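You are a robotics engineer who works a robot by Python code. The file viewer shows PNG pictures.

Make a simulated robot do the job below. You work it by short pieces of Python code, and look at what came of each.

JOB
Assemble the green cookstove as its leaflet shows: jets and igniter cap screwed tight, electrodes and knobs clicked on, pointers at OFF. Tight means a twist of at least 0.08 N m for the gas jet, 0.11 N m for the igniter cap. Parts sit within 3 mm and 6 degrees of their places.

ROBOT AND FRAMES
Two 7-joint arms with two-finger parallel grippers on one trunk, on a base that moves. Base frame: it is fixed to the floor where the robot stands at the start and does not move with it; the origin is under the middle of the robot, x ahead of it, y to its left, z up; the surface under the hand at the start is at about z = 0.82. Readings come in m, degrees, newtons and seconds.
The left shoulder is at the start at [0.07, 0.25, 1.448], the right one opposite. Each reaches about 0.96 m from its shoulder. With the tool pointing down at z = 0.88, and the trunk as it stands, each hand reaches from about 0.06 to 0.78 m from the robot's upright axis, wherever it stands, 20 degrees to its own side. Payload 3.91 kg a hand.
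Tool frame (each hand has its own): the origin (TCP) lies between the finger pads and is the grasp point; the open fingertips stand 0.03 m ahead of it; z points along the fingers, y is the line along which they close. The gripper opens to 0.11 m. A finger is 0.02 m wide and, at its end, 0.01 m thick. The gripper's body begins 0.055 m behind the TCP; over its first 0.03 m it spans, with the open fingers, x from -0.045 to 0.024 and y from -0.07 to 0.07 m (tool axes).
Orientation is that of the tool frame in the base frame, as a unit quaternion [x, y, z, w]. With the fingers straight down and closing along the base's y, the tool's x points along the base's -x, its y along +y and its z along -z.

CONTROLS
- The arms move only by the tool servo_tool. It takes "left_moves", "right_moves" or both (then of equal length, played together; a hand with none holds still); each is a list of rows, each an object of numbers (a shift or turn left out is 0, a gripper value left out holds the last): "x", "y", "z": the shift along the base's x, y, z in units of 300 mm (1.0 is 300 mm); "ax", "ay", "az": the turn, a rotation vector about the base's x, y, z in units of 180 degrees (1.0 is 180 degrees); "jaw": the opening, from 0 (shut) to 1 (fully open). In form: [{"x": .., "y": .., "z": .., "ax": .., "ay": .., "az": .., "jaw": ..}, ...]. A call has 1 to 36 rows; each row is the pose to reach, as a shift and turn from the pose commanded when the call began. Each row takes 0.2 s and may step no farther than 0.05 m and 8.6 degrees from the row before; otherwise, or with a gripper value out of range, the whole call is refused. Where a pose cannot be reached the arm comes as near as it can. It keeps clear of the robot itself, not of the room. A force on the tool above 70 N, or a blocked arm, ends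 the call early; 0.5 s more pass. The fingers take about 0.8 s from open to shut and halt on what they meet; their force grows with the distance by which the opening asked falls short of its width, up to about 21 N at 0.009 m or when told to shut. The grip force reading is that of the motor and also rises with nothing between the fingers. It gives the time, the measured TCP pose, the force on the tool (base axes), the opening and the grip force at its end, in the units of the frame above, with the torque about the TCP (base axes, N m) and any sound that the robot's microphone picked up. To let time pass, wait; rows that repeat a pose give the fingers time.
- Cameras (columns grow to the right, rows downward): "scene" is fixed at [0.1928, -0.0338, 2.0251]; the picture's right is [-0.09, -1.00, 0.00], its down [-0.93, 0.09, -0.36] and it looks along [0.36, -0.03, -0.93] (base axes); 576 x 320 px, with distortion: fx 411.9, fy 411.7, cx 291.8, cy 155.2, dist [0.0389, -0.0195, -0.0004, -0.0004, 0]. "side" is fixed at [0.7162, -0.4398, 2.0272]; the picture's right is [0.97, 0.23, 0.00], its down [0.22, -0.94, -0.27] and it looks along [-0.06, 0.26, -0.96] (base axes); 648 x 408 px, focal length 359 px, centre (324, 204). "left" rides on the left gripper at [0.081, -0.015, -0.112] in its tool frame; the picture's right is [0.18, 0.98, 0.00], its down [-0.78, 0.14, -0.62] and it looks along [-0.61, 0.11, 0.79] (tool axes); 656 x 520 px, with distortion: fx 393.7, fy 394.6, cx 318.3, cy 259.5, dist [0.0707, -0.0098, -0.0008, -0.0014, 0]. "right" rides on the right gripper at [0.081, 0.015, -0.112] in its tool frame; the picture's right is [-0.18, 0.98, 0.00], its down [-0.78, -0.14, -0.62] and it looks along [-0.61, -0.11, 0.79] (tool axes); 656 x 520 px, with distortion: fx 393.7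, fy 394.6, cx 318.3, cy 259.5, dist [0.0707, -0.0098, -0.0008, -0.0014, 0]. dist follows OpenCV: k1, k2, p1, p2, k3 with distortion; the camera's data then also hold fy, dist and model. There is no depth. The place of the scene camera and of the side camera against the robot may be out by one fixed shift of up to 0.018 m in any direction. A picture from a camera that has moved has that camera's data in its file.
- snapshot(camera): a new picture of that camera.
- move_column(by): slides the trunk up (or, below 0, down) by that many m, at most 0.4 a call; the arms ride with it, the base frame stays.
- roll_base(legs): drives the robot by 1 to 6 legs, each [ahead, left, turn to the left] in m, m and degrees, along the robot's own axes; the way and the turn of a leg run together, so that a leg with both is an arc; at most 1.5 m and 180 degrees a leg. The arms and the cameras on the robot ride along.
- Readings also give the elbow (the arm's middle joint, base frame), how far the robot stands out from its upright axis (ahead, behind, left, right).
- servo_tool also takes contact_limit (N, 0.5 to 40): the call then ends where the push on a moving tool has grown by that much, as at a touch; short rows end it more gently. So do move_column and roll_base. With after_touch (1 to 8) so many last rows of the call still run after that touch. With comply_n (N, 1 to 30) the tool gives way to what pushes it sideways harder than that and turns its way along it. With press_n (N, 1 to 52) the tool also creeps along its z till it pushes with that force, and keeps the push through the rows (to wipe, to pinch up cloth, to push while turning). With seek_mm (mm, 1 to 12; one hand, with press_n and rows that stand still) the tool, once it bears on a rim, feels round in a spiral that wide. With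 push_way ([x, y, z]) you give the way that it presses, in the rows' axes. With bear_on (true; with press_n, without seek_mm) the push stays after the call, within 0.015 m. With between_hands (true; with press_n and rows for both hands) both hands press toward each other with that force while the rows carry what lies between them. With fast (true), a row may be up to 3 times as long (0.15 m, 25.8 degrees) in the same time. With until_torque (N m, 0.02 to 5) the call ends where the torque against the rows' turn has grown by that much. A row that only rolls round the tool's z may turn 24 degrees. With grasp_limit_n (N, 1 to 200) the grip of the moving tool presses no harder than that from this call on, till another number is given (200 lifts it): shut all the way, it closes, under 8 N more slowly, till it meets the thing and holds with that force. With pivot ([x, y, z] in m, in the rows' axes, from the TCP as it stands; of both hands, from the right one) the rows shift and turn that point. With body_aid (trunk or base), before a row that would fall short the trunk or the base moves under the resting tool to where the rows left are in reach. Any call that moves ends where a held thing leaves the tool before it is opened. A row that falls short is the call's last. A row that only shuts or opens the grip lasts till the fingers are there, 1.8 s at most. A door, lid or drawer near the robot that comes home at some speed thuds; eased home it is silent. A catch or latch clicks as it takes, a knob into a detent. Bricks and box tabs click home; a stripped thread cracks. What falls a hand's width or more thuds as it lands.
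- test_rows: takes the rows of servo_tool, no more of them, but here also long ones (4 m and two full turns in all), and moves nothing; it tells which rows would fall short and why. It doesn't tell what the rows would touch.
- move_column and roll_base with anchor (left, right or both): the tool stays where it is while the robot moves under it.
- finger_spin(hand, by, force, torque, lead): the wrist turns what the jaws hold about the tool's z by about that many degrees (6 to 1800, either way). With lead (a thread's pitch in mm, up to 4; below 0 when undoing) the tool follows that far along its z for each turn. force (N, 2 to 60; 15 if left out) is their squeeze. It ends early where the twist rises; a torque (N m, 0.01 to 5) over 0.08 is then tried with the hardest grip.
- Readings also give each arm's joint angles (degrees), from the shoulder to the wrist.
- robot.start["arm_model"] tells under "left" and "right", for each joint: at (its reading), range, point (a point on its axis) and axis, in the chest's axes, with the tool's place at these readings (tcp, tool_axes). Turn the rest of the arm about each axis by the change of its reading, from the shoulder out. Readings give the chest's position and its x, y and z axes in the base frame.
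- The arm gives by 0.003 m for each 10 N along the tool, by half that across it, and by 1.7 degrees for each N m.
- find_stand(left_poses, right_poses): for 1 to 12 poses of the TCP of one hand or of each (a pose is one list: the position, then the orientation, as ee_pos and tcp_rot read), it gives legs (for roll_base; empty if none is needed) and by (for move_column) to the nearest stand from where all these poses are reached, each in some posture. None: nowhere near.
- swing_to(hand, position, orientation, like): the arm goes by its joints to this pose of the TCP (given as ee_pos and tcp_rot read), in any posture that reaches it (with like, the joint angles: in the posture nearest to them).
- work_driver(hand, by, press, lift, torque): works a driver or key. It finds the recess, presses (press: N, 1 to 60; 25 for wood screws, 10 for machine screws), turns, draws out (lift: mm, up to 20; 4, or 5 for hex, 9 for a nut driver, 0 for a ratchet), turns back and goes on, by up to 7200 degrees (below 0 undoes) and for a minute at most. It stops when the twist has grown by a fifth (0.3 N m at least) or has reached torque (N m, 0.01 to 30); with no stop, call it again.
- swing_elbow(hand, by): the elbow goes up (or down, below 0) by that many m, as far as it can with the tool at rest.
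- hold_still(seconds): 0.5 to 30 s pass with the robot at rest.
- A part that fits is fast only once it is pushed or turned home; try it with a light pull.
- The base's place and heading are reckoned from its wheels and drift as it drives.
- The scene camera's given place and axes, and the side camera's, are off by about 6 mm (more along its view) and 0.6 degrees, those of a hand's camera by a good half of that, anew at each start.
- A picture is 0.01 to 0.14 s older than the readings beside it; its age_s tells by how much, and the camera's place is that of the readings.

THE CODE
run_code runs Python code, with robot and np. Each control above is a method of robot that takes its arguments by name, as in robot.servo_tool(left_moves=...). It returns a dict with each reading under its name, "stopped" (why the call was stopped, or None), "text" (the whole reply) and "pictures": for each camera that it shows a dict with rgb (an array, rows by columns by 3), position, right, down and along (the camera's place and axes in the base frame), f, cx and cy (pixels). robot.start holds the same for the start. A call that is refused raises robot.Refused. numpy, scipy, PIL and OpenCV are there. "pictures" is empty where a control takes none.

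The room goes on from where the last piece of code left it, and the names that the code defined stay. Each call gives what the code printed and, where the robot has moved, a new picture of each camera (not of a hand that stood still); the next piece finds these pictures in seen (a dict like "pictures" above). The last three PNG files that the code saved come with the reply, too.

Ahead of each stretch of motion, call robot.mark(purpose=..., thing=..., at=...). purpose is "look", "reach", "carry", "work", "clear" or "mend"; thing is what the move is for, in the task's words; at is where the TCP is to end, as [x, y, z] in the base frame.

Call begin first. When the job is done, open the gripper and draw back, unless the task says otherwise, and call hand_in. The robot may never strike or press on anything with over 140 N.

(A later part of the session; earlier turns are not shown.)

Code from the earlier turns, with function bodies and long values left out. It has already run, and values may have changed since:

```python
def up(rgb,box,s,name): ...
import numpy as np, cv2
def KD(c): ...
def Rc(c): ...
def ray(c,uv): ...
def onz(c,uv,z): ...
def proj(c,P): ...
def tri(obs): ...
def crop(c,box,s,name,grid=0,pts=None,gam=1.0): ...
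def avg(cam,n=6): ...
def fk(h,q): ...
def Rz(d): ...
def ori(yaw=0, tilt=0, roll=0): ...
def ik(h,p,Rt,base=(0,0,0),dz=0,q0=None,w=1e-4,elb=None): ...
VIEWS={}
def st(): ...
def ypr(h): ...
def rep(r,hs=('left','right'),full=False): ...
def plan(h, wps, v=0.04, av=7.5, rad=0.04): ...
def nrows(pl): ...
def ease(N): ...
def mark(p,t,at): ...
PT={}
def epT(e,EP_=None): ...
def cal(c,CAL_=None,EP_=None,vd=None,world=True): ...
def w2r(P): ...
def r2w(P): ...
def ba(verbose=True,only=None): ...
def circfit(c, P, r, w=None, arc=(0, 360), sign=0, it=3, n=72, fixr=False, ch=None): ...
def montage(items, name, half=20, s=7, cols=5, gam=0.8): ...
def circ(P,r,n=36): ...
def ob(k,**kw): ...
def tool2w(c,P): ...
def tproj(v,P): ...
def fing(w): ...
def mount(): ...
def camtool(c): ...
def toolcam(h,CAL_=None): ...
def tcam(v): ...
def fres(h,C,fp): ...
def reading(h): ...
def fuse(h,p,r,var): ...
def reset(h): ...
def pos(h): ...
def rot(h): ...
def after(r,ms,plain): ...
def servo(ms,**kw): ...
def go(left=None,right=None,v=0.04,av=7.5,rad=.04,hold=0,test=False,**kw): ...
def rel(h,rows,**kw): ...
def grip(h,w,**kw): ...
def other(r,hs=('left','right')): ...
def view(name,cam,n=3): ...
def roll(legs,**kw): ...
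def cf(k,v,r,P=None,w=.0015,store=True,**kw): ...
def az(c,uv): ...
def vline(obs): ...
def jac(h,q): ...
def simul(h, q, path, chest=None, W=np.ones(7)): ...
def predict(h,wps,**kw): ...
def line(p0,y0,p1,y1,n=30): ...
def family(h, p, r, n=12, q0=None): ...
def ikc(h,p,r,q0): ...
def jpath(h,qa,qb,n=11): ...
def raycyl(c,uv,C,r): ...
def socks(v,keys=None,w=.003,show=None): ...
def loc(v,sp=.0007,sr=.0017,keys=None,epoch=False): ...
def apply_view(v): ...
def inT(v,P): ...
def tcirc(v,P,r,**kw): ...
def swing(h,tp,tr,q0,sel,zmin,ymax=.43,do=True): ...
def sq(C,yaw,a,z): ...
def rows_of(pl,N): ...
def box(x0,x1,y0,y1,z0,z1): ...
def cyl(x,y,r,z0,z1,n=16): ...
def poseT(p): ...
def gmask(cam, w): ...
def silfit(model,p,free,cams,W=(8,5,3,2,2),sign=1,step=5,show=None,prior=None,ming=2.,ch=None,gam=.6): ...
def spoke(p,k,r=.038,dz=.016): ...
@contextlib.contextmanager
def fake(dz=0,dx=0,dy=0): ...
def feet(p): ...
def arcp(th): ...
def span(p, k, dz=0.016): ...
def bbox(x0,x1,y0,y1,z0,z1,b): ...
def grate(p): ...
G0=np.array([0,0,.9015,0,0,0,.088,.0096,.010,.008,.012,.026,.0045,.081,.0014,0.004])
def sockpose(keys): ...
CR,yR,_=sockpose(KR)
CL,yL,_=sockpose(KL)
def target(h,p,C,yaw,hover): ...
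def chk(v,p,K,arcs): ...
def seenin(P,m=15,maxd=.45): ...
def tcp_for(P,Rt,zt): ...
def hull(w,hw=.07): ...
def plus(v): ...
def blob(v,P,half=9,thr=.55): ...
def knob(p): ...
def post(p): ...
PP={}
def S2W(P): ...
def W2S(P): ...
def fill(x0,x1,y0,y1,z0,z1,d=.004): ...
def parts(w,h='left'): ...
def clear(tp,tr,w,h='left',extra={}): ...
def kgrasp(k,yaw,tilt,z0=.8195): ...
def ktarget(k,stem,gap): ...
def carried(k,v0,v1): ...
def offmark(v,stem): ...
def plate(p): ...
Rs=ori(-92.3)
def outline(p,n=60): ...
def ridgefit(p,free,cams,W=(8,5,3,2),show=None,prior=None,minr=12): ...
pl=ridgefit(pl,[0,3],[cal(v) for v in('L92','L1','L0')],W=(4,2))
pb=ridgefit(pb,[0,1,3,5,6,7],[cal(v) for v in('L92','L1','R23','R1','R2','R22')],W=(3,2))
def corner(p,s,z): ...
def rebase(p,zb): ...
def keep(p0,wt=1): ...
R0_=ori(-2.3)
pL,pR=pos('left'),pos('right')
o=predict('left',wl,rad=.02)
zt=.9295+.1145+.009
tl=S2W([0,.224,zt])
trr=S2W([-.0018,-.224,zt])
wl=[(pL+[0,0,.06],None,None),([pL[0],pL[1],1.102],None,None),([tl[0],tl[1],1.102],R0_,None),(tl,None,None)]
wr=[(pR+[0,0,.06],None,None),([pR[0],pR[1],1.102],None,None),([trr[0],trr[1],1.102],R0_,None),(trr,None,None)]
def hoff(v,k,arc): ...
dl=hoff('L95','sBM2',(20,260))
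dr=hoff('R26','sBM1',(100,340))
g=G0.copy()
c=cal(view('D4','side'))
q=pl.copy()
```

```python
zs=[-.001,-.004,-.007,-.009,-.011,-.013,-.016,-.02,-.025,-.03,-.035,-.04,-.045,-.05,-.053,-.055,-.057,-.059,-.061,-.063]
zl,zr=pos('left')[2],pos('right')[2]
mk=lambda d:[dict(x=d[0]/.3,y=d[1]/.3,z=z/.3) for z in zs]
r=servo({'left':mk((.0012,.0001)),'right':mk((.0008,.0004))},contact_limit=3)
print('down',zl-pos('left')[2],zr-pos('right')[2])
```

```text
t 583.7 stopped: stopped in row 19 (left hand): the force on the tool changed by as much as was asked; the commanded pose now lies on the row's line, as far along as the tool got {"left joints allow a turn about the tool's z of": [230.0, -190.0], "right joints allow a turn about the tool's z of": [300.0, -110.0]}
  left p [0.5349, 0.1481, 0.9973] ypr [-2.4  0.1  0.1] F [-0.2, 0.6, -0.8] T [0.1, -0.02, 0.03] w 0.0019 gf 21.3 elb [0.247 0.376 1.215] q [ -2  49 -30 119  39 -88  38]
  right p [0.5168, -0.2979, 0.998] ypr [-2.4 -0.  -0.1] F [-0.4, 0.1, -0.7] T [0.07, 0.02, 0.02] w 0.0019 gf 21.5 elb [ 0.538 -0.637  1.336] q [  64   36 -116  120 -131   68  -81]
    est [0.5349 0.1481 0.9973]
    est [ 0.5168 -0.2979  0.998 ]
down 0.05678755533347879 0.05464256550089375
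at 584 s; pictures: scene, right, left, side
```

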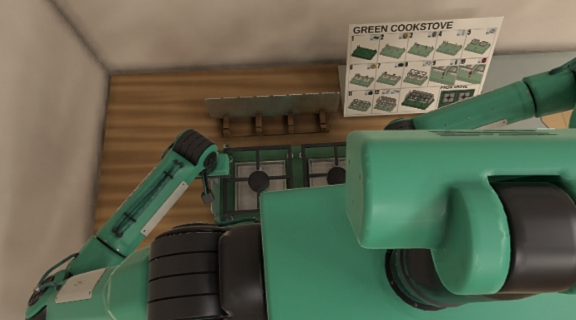

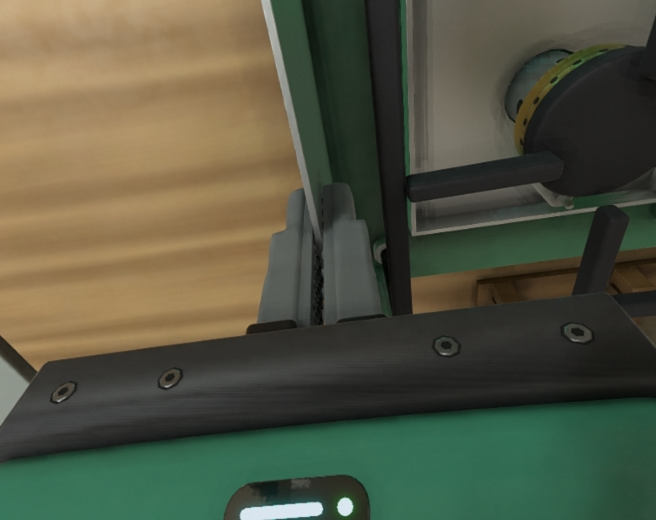

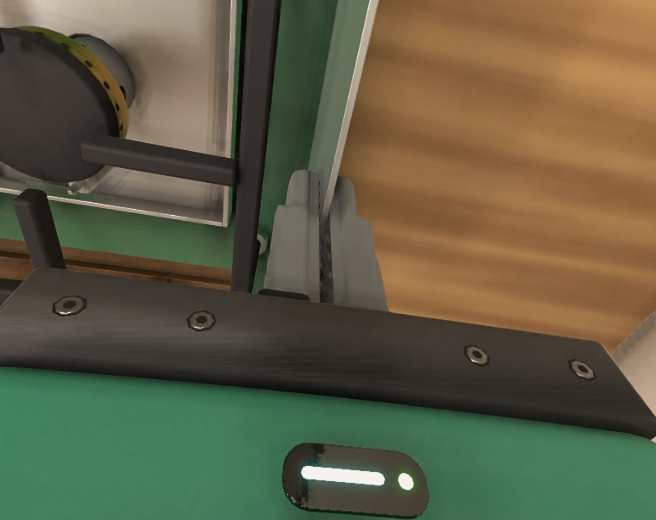

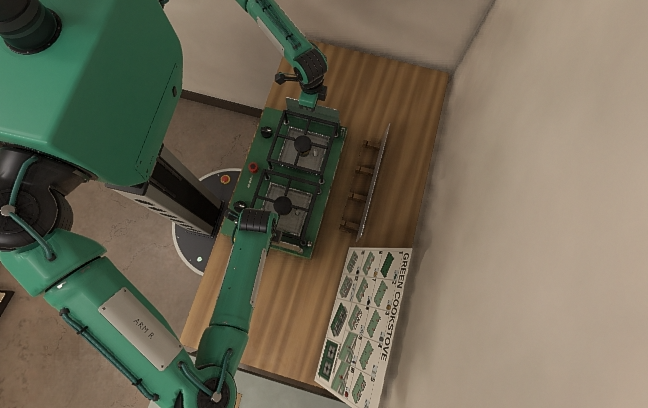

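```python
mark('work','side shield',pos('right')-[0,0,.003])
r=servo({'left':[dict(z=z/.3) for z in(-.0007,-.0014,-.0014,-.0014,-.0014)],'right':[dict(z=z/.3) for z in(-.0017,-.0034,-.0034,-.0034,-.0034)]})
```

```text
t 584.8 stopped: None {"left joints allow a turn about the tool's z of": [230.0, -190.0], "right joints allow a turn about the tool's z of": [300.0, -110.0]}
  left p [0.5349, 0.1483, 0.9973] ypr [-2.4  0.1  0.1] F [-0.1, -0.3, 3.2] T [0.02, -0.02, 0.01] w 0.0019 gf 21.1 elb [0.247 0.376 1.215] q [ -2  49 -30 119  39 -88  38]
    {'left_mean force': [0.22, -0.17, 2.56]}
  right p [0.5164, -0.2983, 0.9946] ypr [-2.4 -0.  -0.1] F [0.0, 0.0, 4.5] T [0.02, 0.07, -0.02] w 0.0019 gf 21.2 elb [ 0.54  -0.638  1.335] q [  64   36 -116  119 -131   68  -81]
    {'right_mean force': [-0.38, 0.27, 4.76]}
    est [0.5349 0.1482 0.9966]
    est [ 0.5166 -0.2981  0.9946]
at 585 s; pictures: scene, side
```

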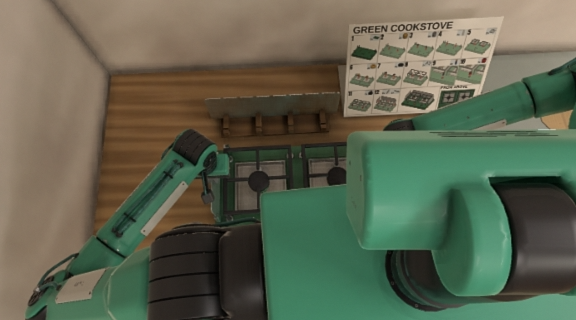

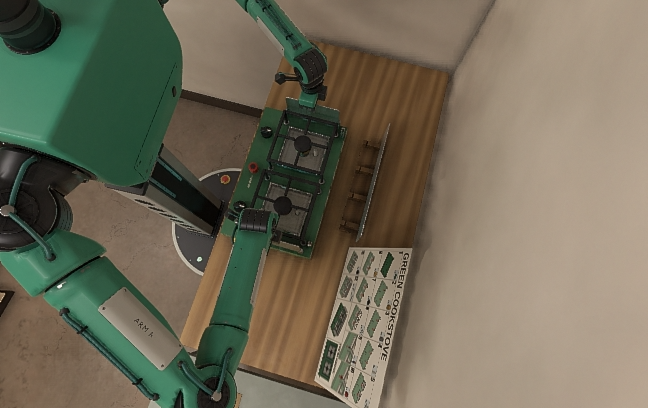

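```python
mark('clear','side shield',[.62,-.37,1.09])
r=servo({'left':[dict(z=.0007/.3,jaw=.02/.11)]*2,'right':[dict(z=.001/.3,jaw=.02/.11)]*2})
gb=np.array([.7795,-.0255,.9455])
pL,pR=pos('left'),pos('right')
wl=[(pL+[0,0,.07],None,None),([.62,.10,1.075],ori(-30),.03),(gb+[0,0,.115],Rs,None),(gb+[0,0,.085],None,None)]
wr=[(pR+[0,0,.07],None,None),([.55,-.33,1.085],ori(20),.08),([.61,-.375,1.09],ori(58),None),([.61,-.375,1.09],None,None)]
o=predict('left',wl,rad=.02); o2=predict('right',wr,rad=.02); t=go(left=wl,right=wr,test=True,rad=.02); assert 'every row' in t and o[:,8].max()<.44
mark('reach','back shield',gb)
go(left=wl,right=wr,rad=.02)
view('L96','left'); view('R27','right')
pb2=ridgefit(rebase(pb,.8277),[0,3],[cal('L96')],W=(5,3,2),show='a.png')
```

```text
t 586.0 stopped: None {"left joints allow a turn about the tool's z of": [230.0, -190.0], "right joints allow a turn about the tool's z of": [300.0, -110.0]}
  left p [0.5349, 0.1485, 0.9975] ypr [-2.4  0.1  0. ] F [-0.8, 0.6, -0.2] T [-0.03, -0.01, 0.01] w 0.02 gf 0.0 elb [0.247 0.376 1.215] q [ -2  49 -29 119  40 -88  38]
  right p [0.5159, -0.2975, 0.9943] ypr [-2.4 -0.  -0.2] F [0.1, 0.7, 0.4] T [-0.01, 0.01, -0.01] w 0.0199 gf 0.1 elb [ 0.54  -0.638  1.335] q [  64   36 -116  119 -131   68  -81]
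    est [0.5349 0.1483 0.9974]
    est [ 0.5164 -0.2979  0.9952]
pred q [ 44.  23. -58.  80.  48. -91. -48.] elbow [0.506 0.225 1.227] max y 0.388 min z 1.209 err 0.0000
pred q [  86.   45. -121.  118. -110.   63. -159.] elbow [ 0.527 -0.69   1.456] max y -0.636 min z 1.335 err 0.0000
16 every row is in reach
t 590.3 stopped: None {"left joints allow a turn about the tool's z of": [130.0, -250.0], "right joints allow a turn about the tool's z of": [340.0, -20.0]}
  left p [0.7806, -0.0235, 1.0299] ypr [-92.1  -0.1   0. ] F [-0.5, 0.3, 0.0] T [0.0, -0.04, 0.01] w 0.0298 gf 0.0 elb [0.501 0.229 1.226] q [ 44  24 -58  82  48 -91 -47]
  right p [0.6083, -0.3761, 1.088] ypr [57.8  0.   0.3] F [0.6, 0.1, -1.0] T [0.01, -0.03, 0.02] w 0.0802 gf 0.1 elb [ 0.53  -0.694  1.454] q [  86   46 -120  120 -111   63 -158]
    est [ 0.7805 -0.0237  1.03  ]
    est [ 0.6086 -0.3759  1.0884]
   view L96 cam-derived [ 0.7816 -0.0242  1.0295] est [ 0.781  -0.0239  1.0297]
   view R27 cam-derived [ 0.6102 -0.3766  1.0887] est [ 0.6093 -0.3762  1.0885]
fit [ 0.7802 -0.0265  0.8277 87.6093  0.      1.5924  0.4008  0.1231  0.003   0.01    0.004 ] top [ 0.7836 -0.0267  0.9508] n [51] med 0.11 sd [0.04 0.11]
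at 590 s; pictures: scene, right, left, side, a.png
```

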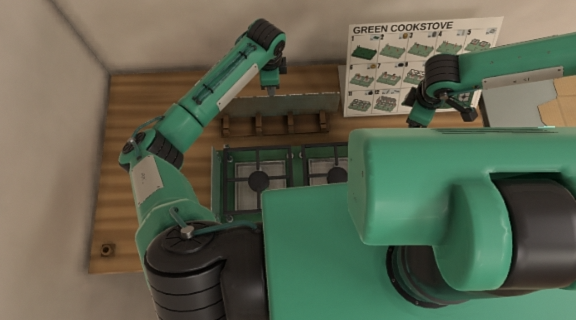

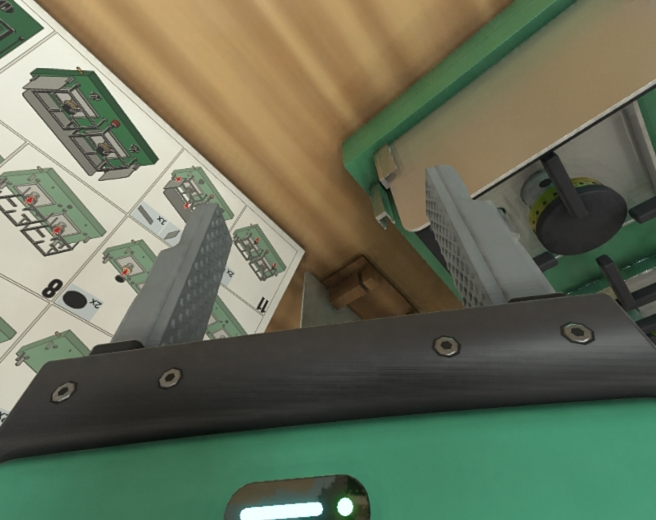

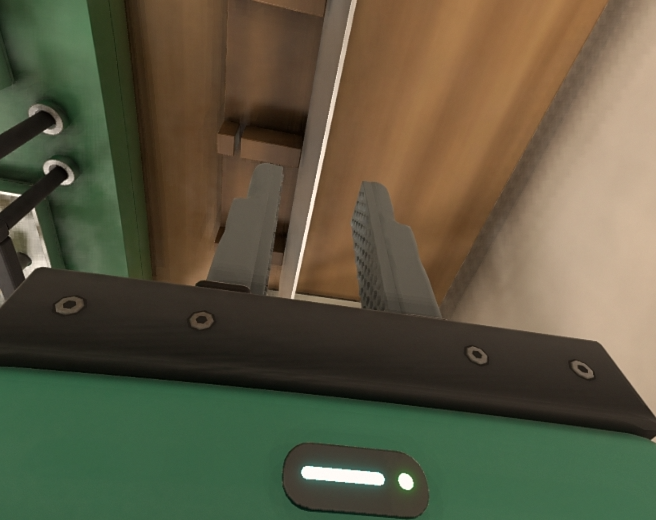

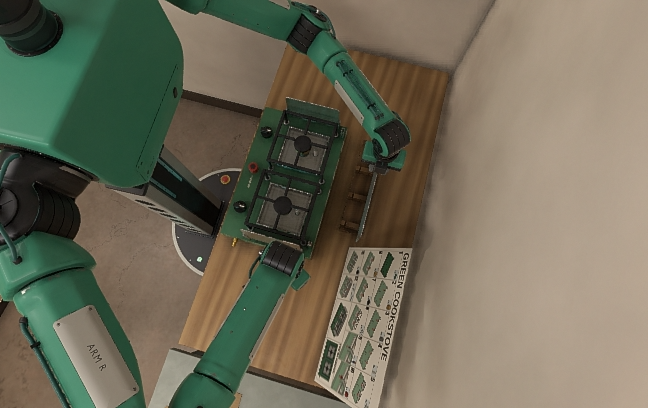

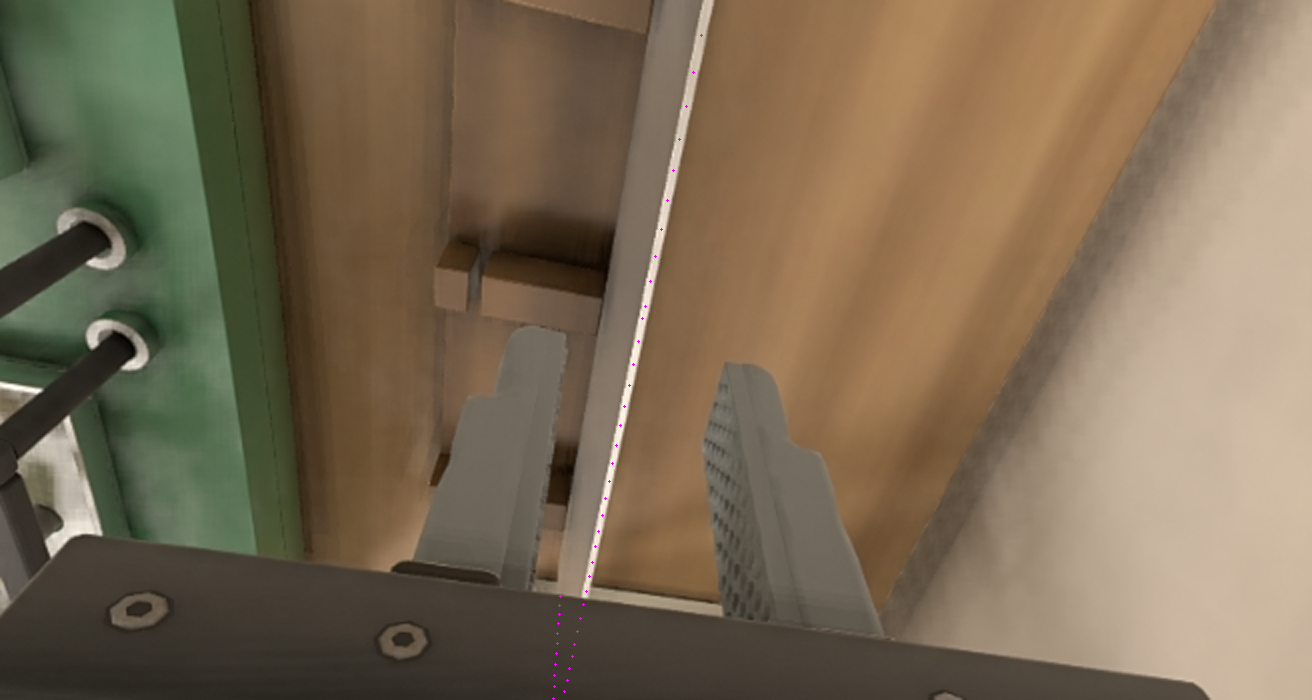

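```python
go(left=[(gb+[0,0,.04],Rs,None),(gb,None,None)],v=.018,rad=.01,hold=1)
grip('left',0)
view('L97','left'); view('R28','right')
dl=(hoff('L97','sBM2',(-100,150))+hoff('L97','sBM1',(-100,150)))/2; print('true tcp',pos('left')-dl)
PP['BRb']=np.array([*S2W([.1103,-.2007,.9295]),87.7,0,0,.012,.0095,.0038,.001]); PP['BRs']=np.array([*S2W([.091,-.224,.9295]),177.7,0,0,.012,.0095,.0038,.001])
q=rebase(pb,.8277); q[0]=.779; q[1]=-.0255; q[5]=0; q[6]=.3996
c=cal('R28'); crop(c,(280,130,420,340),5,'a.png',pts=proj(c,np.vstack([plate(q)[0],*post(PP['BRb']),*post(PP['BRs'])])),gam=.7)
```

```text
t 592.2 stopped: None {"left joints allow a turn about the tool's z of": [130.0, -250.0]}
  left p [0.7793, -0.0251, 0.9466] ypr [-92.2  -0.1   0. ] F [-0.1, 0.0, -0.3] T [0.0, -0.01, 0.02] w 0.0298 gf 0.0 elb [0.494 0.206 1.205] q [ 41  20 -60  71  45 -82 -51]
    est [ 0.7794 -0.0253  0.946 ]
t 593.2 stopped: None {"left joints allow a turn about the tool's z of": [130.0, -250.0]}
  left p [0.7795, -0.0254, 0.9466] ypr [-92.3  -0.1  -0.1] F [-0.1, 1.7, -0.2] T [-0.05, 0.05, 0.01] w 0.0021 gf 21.5 elb [0.494 0.204 1.201] q [ 41  20 -60  71  45 -82 -51]
    {'left_mean force': [-0.18, 0.16, 0.15]}
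    est [ 0.7794 -0.0253  0.9462]
   view L97 cam-derived [ 0.7788 -0.027   0.9448] est [ 0.7793 -0.0258  0.9459]
   view R28 cam-derived [ 0.6102 -0.3766  1.0886] est [ 0.6096 -0.3763  1.0886]
L97 sBM2 [0.     0.0006 0.    ] e 0.00049
L97 sBM1 [0.0029 0.0007 0.    ] e 0.00037
true tcp [ 0.7778 -0.0264  0.9459]
at 593 s; pictures: scene, left, side, a.png
```

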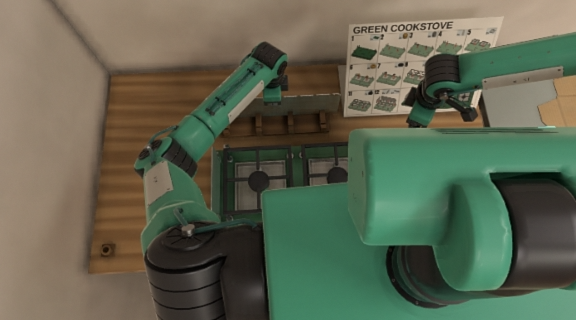

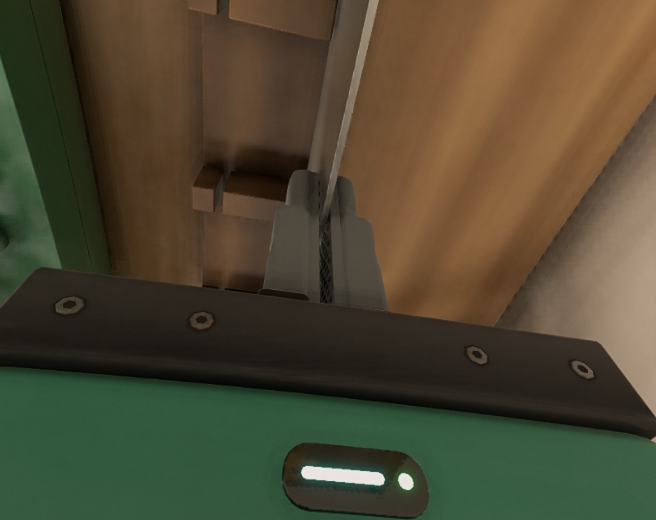

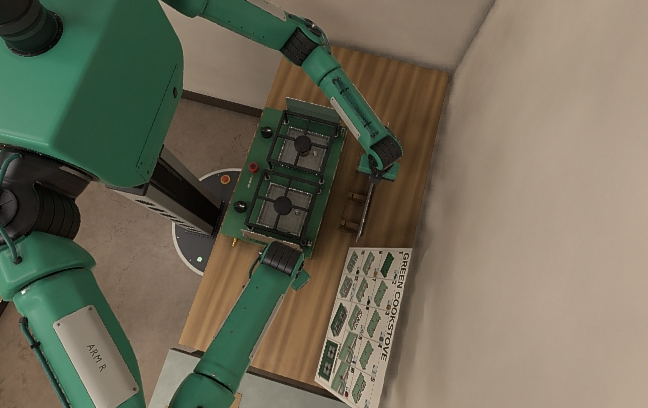

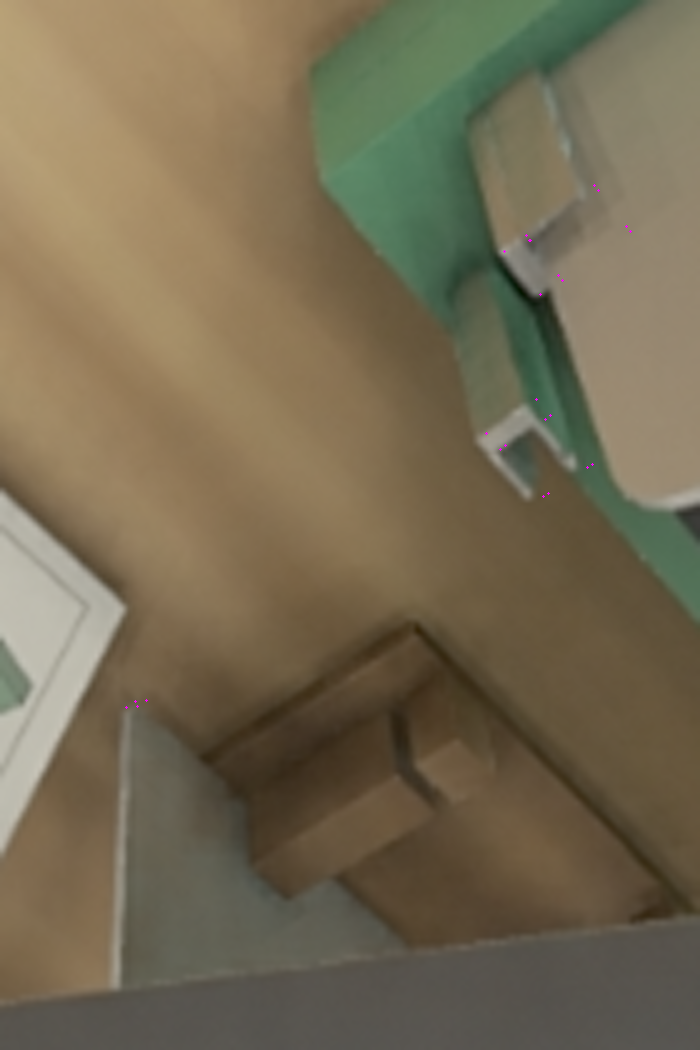

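```python
kw=dict(sign=-1,step=1.5,gam=1,ming=8,ch=[.5,0,.5])
q=silfit(post,PP['BRb']+[.001,0,0,0,0,0,0,0,0,0],[0,1,2],[cal(v) for v in('R28','L29','R1','R19','R21','R22')],W=(3,2,1.5),**kw); print('BRb',W2S(q[:3]))
q=silfit(post,PP['BLb']+[.001,0,0,0,0,0,0,0,0,0],[0,1,2],[cal(v) for v in('L58','L59','L2','L92','L93','L94')],W=(3,2,1.5),**kw); print('BLb',W2S(q[:3]))
qb=silfit(post,PP['BRb']+[.001,0,0,0,0,0,0,0,0,0],[0,1],[cal('R28')],W=(3,2,1.5),**kw); print('R28',W2S(qb[:3]))
off=np.array([.779,-.0255,.8277])-pos('left'); print(off)
```

```text
fit [ 0.6294 -0.2797  0.929  87.7     0.      0.      0.012   0.0095  0.0038  0.001 ] n 267 med 0.40 sd [0.11 0.07 0.14]
BRb [ 0.1111 -0.2007  0.929 ]
fit [  0.6458   0.121    0.929  -92.3      0.       0.       0.012    0.0095   0.0038   0.001 ] n 514 med 0.24 sd [0.02 0.02 0.03]
BLb [0.1113 0.2004 0.929 ]
fit [ 0.6306 -0.28    0.9295 87.7     0.      0.      0.012   0.0095  0.0038  0.001 ] n 50 med 0.32 sd [0.13 0.15]
R28 [ 0.1123 -0.201   0.9295]
[-0.0003  0.0003 -0.1182]
at 593 s; pictures: none, as the robot has not moved
```

```python
tb=S2W([.1112,0,.929+.007])-off
pL=pos('left')
mark('carry','back shield',tb-[0,0,.056])
wl=[(pL+[0,0,.05],None,None),([pL[0]-.005,pL[1],1.068],None,None),([tb[0]+.004,tb[1],1.068],Rs,None),(tb,None,None)]
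o=predict('left',wl,rad=.025)
go(left=wl,rad=.025,v=.028,hold=2)
view('L98','left'); view('R29','right'); print(tb)
q=pb.copy(); q[:6]=[*(pos('left')+off),87.7+ypr('left')[0]+92.3,0,0]; q[6]=.3996; q[7]=.122
c=cal('R29'); crop(c,(340,160,460,320),7,'a.png',pts=proj(c,np.vstack([plate(q)[0],*post(qb)])),gam=.7)
```

```text
pred q [  35.   26.  -61.  106.   44. -100.  -29.] elbow [0.46  0.242 1.194] max y 0.242 min z 1.194 err 0.0000
t 596.1 stopped: None {"left joints allow a turn about the tool's z of": [160.0, -230.0]}
  left p [0.637, -0.0797, 1.0534] ypr [-92.3   0.    0. ] F [-0.2, -0.8, -2.3] T [0.02, -0.01, -0.03] w 0.0021 gf 20.5 elb [0.455 0.244 1.191] q [  35   26  -61  107   43 -101  -29]
    {'left_mean force': [0.08, 0.14, -2.52]}
    est [ 0.6373 -0.0796  1.0537]
   view L98 cam-derived [ 0.636  -0.0792  1.0526] est [ 0.6368 -0.0794  1.0532]
   view R29 cam-derived [ 0.6104 -0.3766  1.0885] est [ 0.6098 -0.3764  1.0886]
[ 0.6378 -0.0794  1.0542]
at 596 s; pictures: scene, left, side, a.png
```

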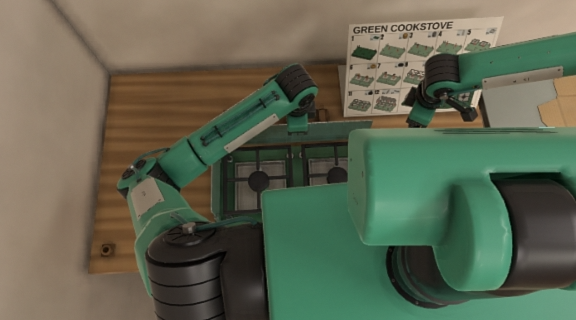

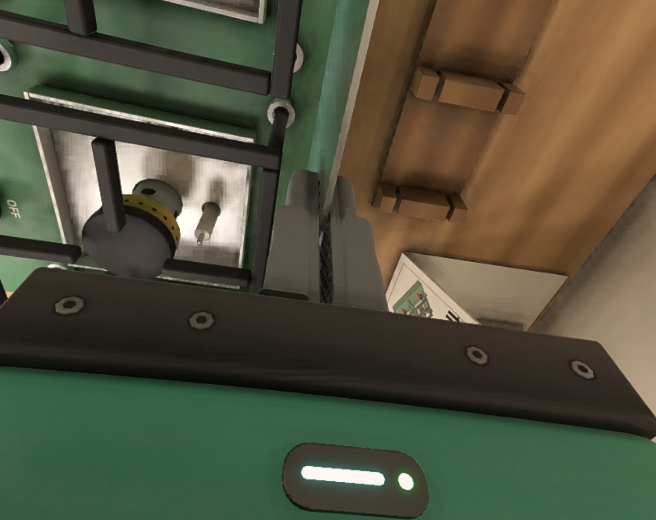

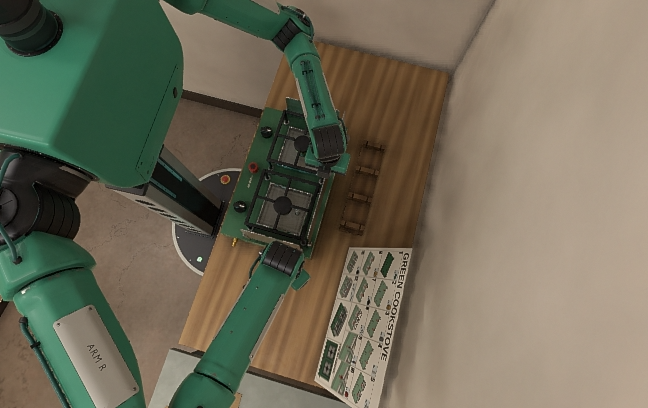

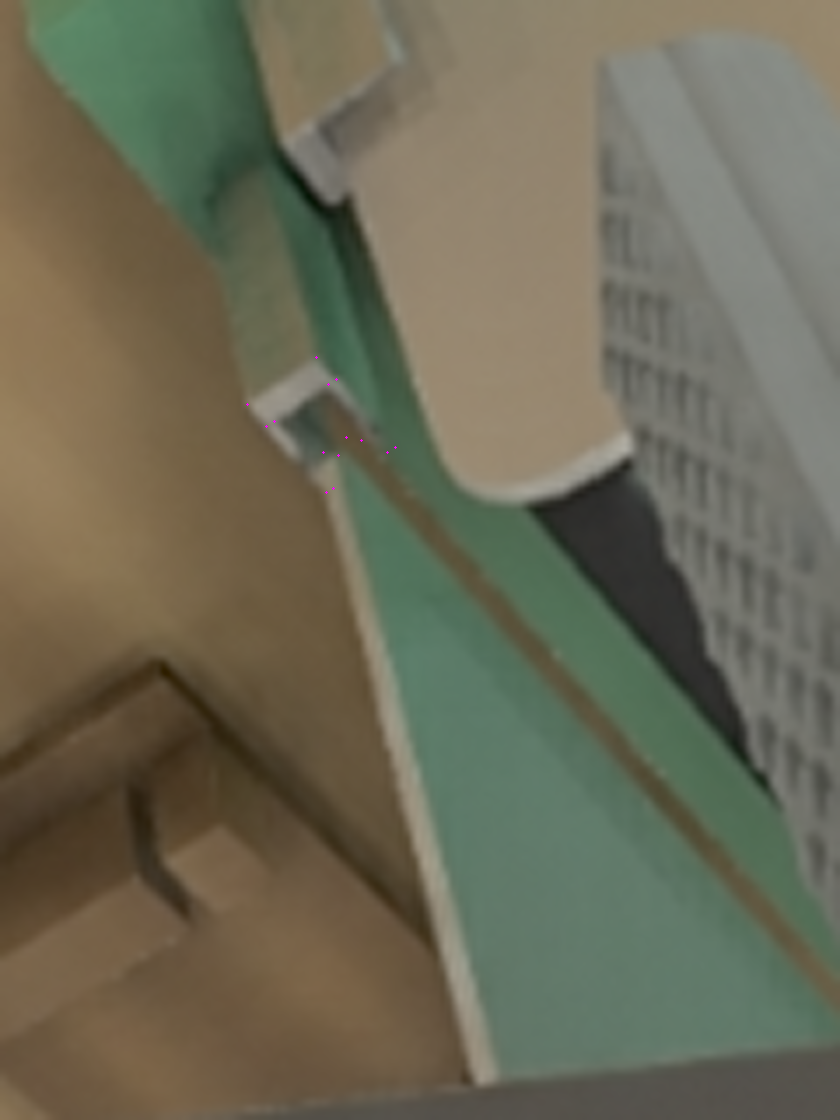

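```python
q1=ridgefit(q,[0],[cal('R29')],W=(4,3,2)); print('right end in R29',corner(q1,-1,0),'post',qb[:3])
q2=ridgefit(q,[0,3],[cal('L98')],W=(4,3,2))
dl=hoff('L98','sBM1',(20,200)); print(W2S(corner(q2,-1,0)-dl),W2S(corner(q2,1,0)-dl))
g=G0.copy(); g[:4]=[CR[0],CR[1],.962,yR]; silfit(grate,g,[0,1,2,3],[cal('L98')],W=(5,3,2))
```

```text
fit [ 0.6377 -0.0792  0.9351 87.7     0.      0.      0.3996  0.122   0.003   0.01    0.004 ] top [ 0.6377 -0.0792  1.0571] n [24] med 0.20 sd [0.09]
right end in R29 [ 0.6297 -0.2788  0.9351] post [ 0.6306 -0.28    0.9295]
fit [ 0.6362 -0.0792  0.9351 87.2671  0.      0.      0.3996  0.122   0.003   0.01    0.004 ] top [ 0.6362 -0.0792  1.0571] n [13] med 0.17 sd [0.25 0.52]
L98 sBM1 [-0.0002  0.0004  0.    ] e 0.00012
[ 0.1084 -0.2002  0.9351] [0.1114 0.1993 0.9351]
fit [ 0.5221 -0.1809  0.9611 -2.36    0.      0.      0.088   0.0096  0.01    0.008   0.012   0.026   0.0045  0.081   0.0014  0.004 ] n 198 med 0.17 sd [0.08 0.09 0.16 0.08]
at 596 s; pictures: none, as the robot has not moved
```

```python
z0=pos('left')[2]
zs=[-.001,-.003,-.005,-.007,-.009,-.011,-.014,-.018,-.023,-.028,-.033,-.038,-.043,-.048,-.051,-.053,-.055,-.057,-.059,-.061]
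r=rel('left',[(.0005,0,z) for z in zs],contact_limit=5)
print('down',z0-pos('left')[2],'bottom',pos('left')[2]+off[2])
view('R30','right'); crop(VIEWS['R30'],(330,130,470,320),6,'a.png',gam=.7)
```

```text
t 600.7 stopped: stopped in row 20 (left hand): the force on the tool changed by as much as was asked; the commanded pose now lies on the row's line, as far along as the tool got {"left joints allow a turn about the tool's z of": [160.0, -200.0]}
  left p [0.6383, -0.08, 0.9975] ypr [-92.3   0.    0. ] F [0.3, 0.6, -0.9] T [0.1, -0.04, -0.04] w 0.002 gf 21.0 elb [0.44  0.238 1.182] q [ 33  25 -63 101  40 -94 -31]
    est [ 0.6383 -0.08    0.9975]
down 0.05574149478596735 bottom 0.8793300508987385
   view R30 cam-derived [ 0.6103 -0.3766  1.0885] est [ 0.6099 -0.3764  1.0886]
at 601 s; pictures: scene, left, side, a.png
```

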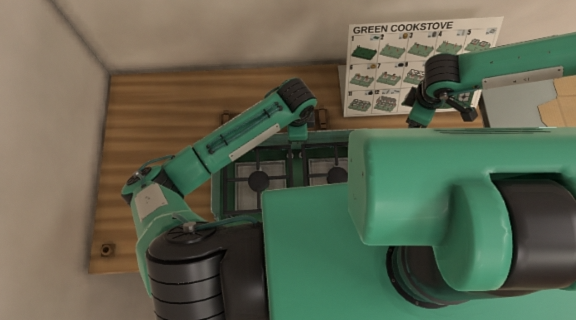

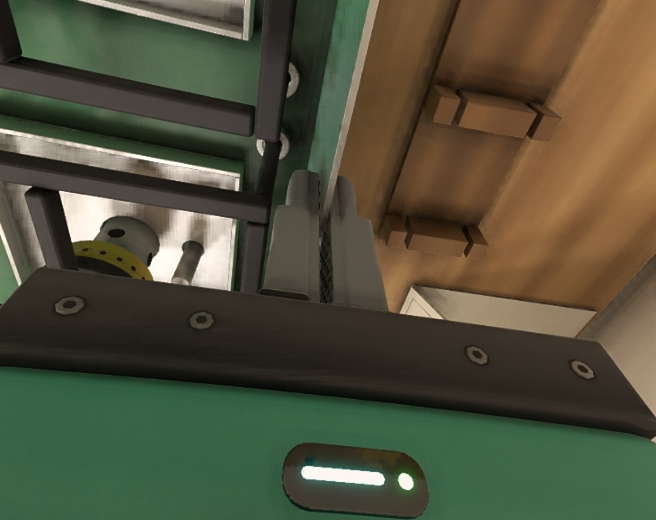

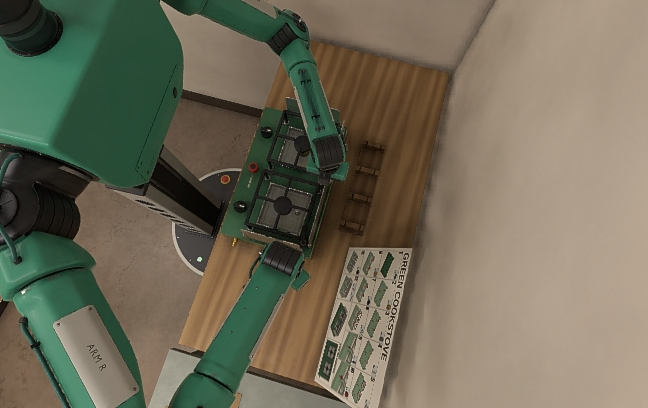

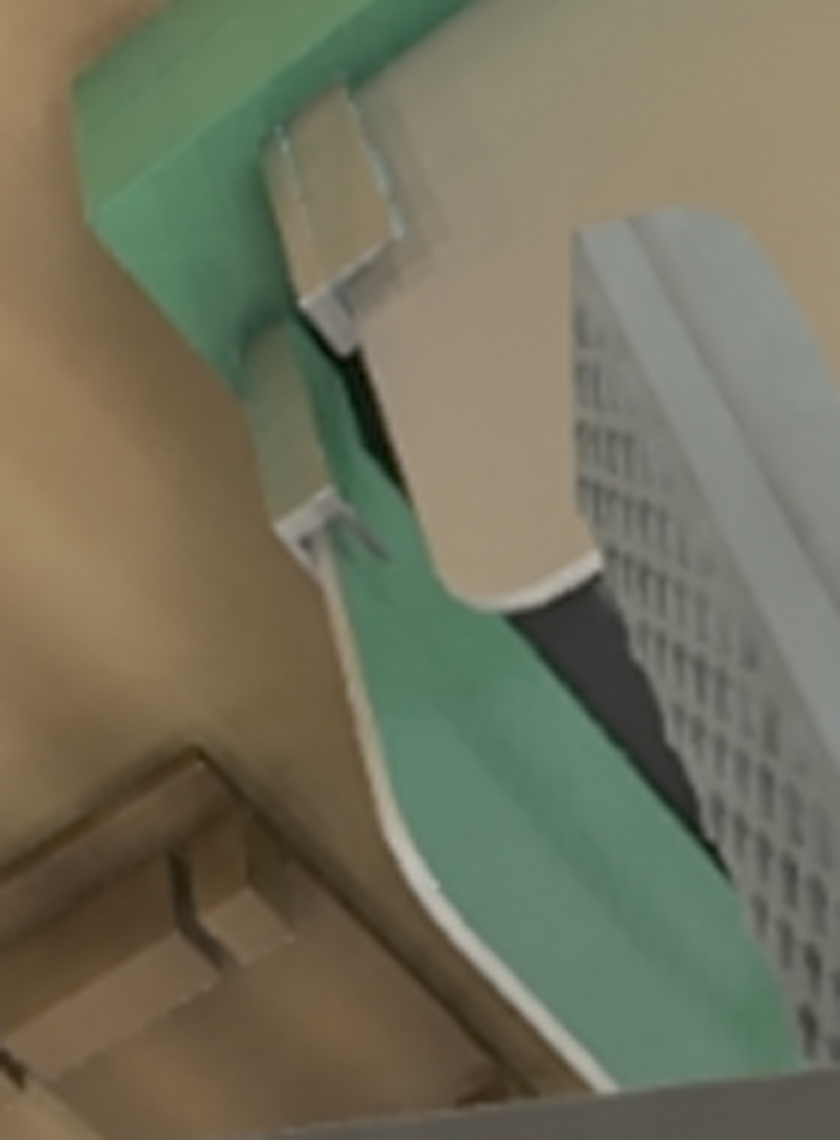

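```python
mark('clear','back shield',[.50,.26,1.14])
grip('left',.018)
pL,pR=pos('left'),pos('right')
wl=[(pL+[0,0,.075],None,None),([.60,.05,1.12],ori(-70),.11),([.54,.25,1.14],ori(-35),None)]
wr=[(pR+[-.01,-.02,.02],None,.11),([.54,-.43,1.14],ori(45),None),([.47,-.44,1.14],ori(40),None)]
o=predict('left',wl,rad=.02); print(np.round(o[::5],2)); o2=predict('right',wr,rad=.02); t=go(left=wl,right=wr,test=True,rad=.02)
```

```text
t 601.3 stopped: None {"left joints allow a turn about the tool's z of": [160.0, -200.0]}
  left p [0.6383, -0.0806, 0.9981] ypr [-92.3   0.    0. ] F [0.1, 0.1, 1.4] T [-0.04, 0.01, 0.03] w 0.0181 gf 0.0 elb [0.445 0.238 1.177] q [ 33  25 -63 101  40 -94 -31]
    {'left_mean force': [0.42, 0.09, -0.33]}
    est [ 0.6383 -0.0803  0.9978]
pred q [ -1.  81. -22. 127.  68. -78.   6.] elbow [0.256 0.473 1.413] max y 0.473 min z 1.181 err 0.0000
[[  32.6    25.51  -63.18  100.44   40.39  -93.43  -31.62    0.45    0.24    1.18    0.  ]
 [  33.92   25.9   -62.07  103.58   42.05  -96.86  -30.45    0.45    0.24    1.19    0.  ]
 [  35.37   26.1   -60.85  106.46   43.91 -100.31  -29.25    0.46    0.24    1.19    0.  ]
 [  35.21   28.64  -58.26  110.76   45.82 -103.16  -25.89    0.45    0.26    1.2     0.  ]
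 [  32.15   35.25  -53.23  116.95   48.08 -104.47  -19.61    0.43    0.3     1.21    0.  ]
 [  28.74   42.17  -47.56  122.08   51.18 -104.69  -13.82    0.4     0.34    1.22    0.  ]
 [  21.64   52.89  -39.23  126.31   55.4  -100.75   -6.79    0.35    0.39    1.26    0.  ]
 [  11.17   66.28  -29.52  127.92   61.47  -91.65    0.15    0.29    0.44    1.32    0.  ]]
pred q [  87.   66. -124.  144. -122.   70. -137.] elbow [ 0.413 -0.78   1.466] max y -0.694 min z 1.453 err 0.0000
13 every row is in reach
at 601 s; pictures: scene, left, side
```

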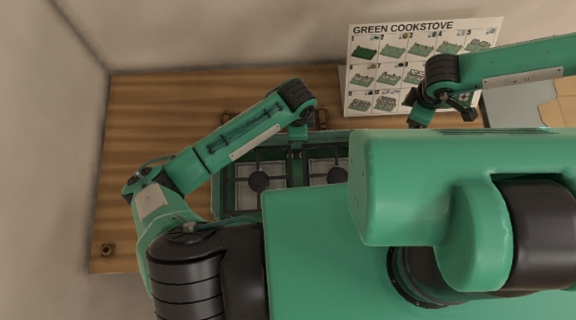

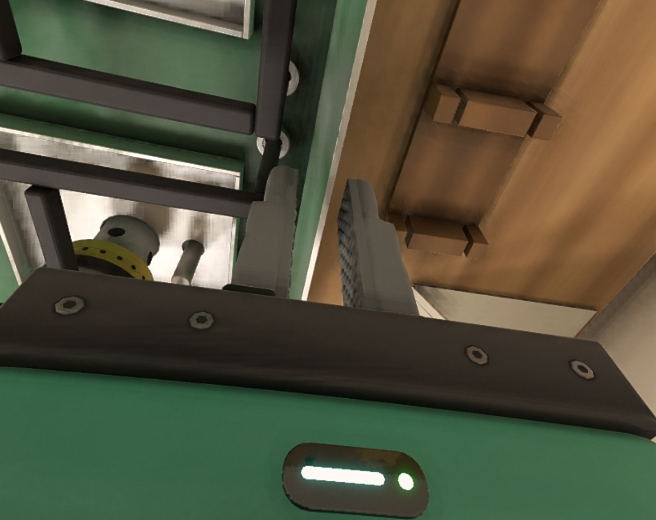

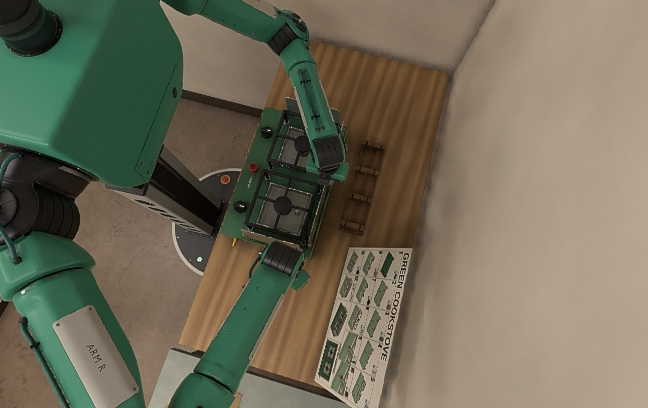

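```python
for P in([.70,.21,1.14],[.72,.20,1.14],[.75,.20,1.14],[.76,.18,1.13]):
    wl=[(pL+[0,0,.075],None,None),([.68,.03,1.12],ori(-92),.11),(P,ori(-100),None)]
    o=predict('left',wl,rad=.02)
    if o[:,8].max()<.42: break
assert o[:,8].max()<.42
wr=[(pR+[-.01,-.02,.02],None,.11),([.55,-.43,1.14],ori(50),None),([.51,-.45,1.14],ori(50),None)]
t=go(left=wl,right=wr,test=True,rad=.02); assert 'every row' in t
mark('clear','back shield',P)
go(left=wl,right=wr,rad=.02)
view('L99','left'); view('R31','right'); view('D5','side')
crop(VIEWS['L99'],(0,0,656,340),2,'a.png',gam=.75); crop(VIEWS['R31'],(0,0,656,360),2,'b.png',gam=.75); crop(VIEWS['D5'],(205,80,400,275),6,'c.png',gam=.7)
```

```text
pred q [ 37.  57. -45. 104.  65. -94. -65.] elbow [0.388 0.409 1.314] max y 0.409 min z 1.181 err 0.0000
12 every row is in reach
t 604.9 stopped: None {"left joints allow a turn about the tool's z of": [110.0, -250.0], "right joints allow a turn about the tool's z of": [330.0, -20.0]}
  left p [0.7021, 0.2104, 1.1382] ypr [-100.1   -0.1    0.1] F [0.0, 0.2, 0.8] T [-0.02, -0.01, -0.04] w 0.1101 gf 0.1 elb [0.385 0.407 1.317] q [ 37  57 -45 104  64 -93 -65]
  right p [0.5094, -0.4494, 1.1396] ypr [49.9 -0.  -0.1] F [-0.7, 0.2, -0.7] T [-0.02, 0.0, 0.03] w 0.1097 gf 0.0 elb [ 0.415 -0.778  1.476] q [  90   67 -124  138 -118   68 -152]
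    est [0.7018 0.2103 1.1385]
    est [ 0.5097 -0.4497  1.1398]
   view L99 cam-derived [0.7021 0.2109 1.138 ] est [0.7019 0.2106 1.1383]
   view R31 cam-derived [ 0.5114 -0.4495  1.1407] est [ 0.5103 -0.4496  1.1401]
at 605 s; pictures: scene, right, left, side, a.png, b.png, c.png
```

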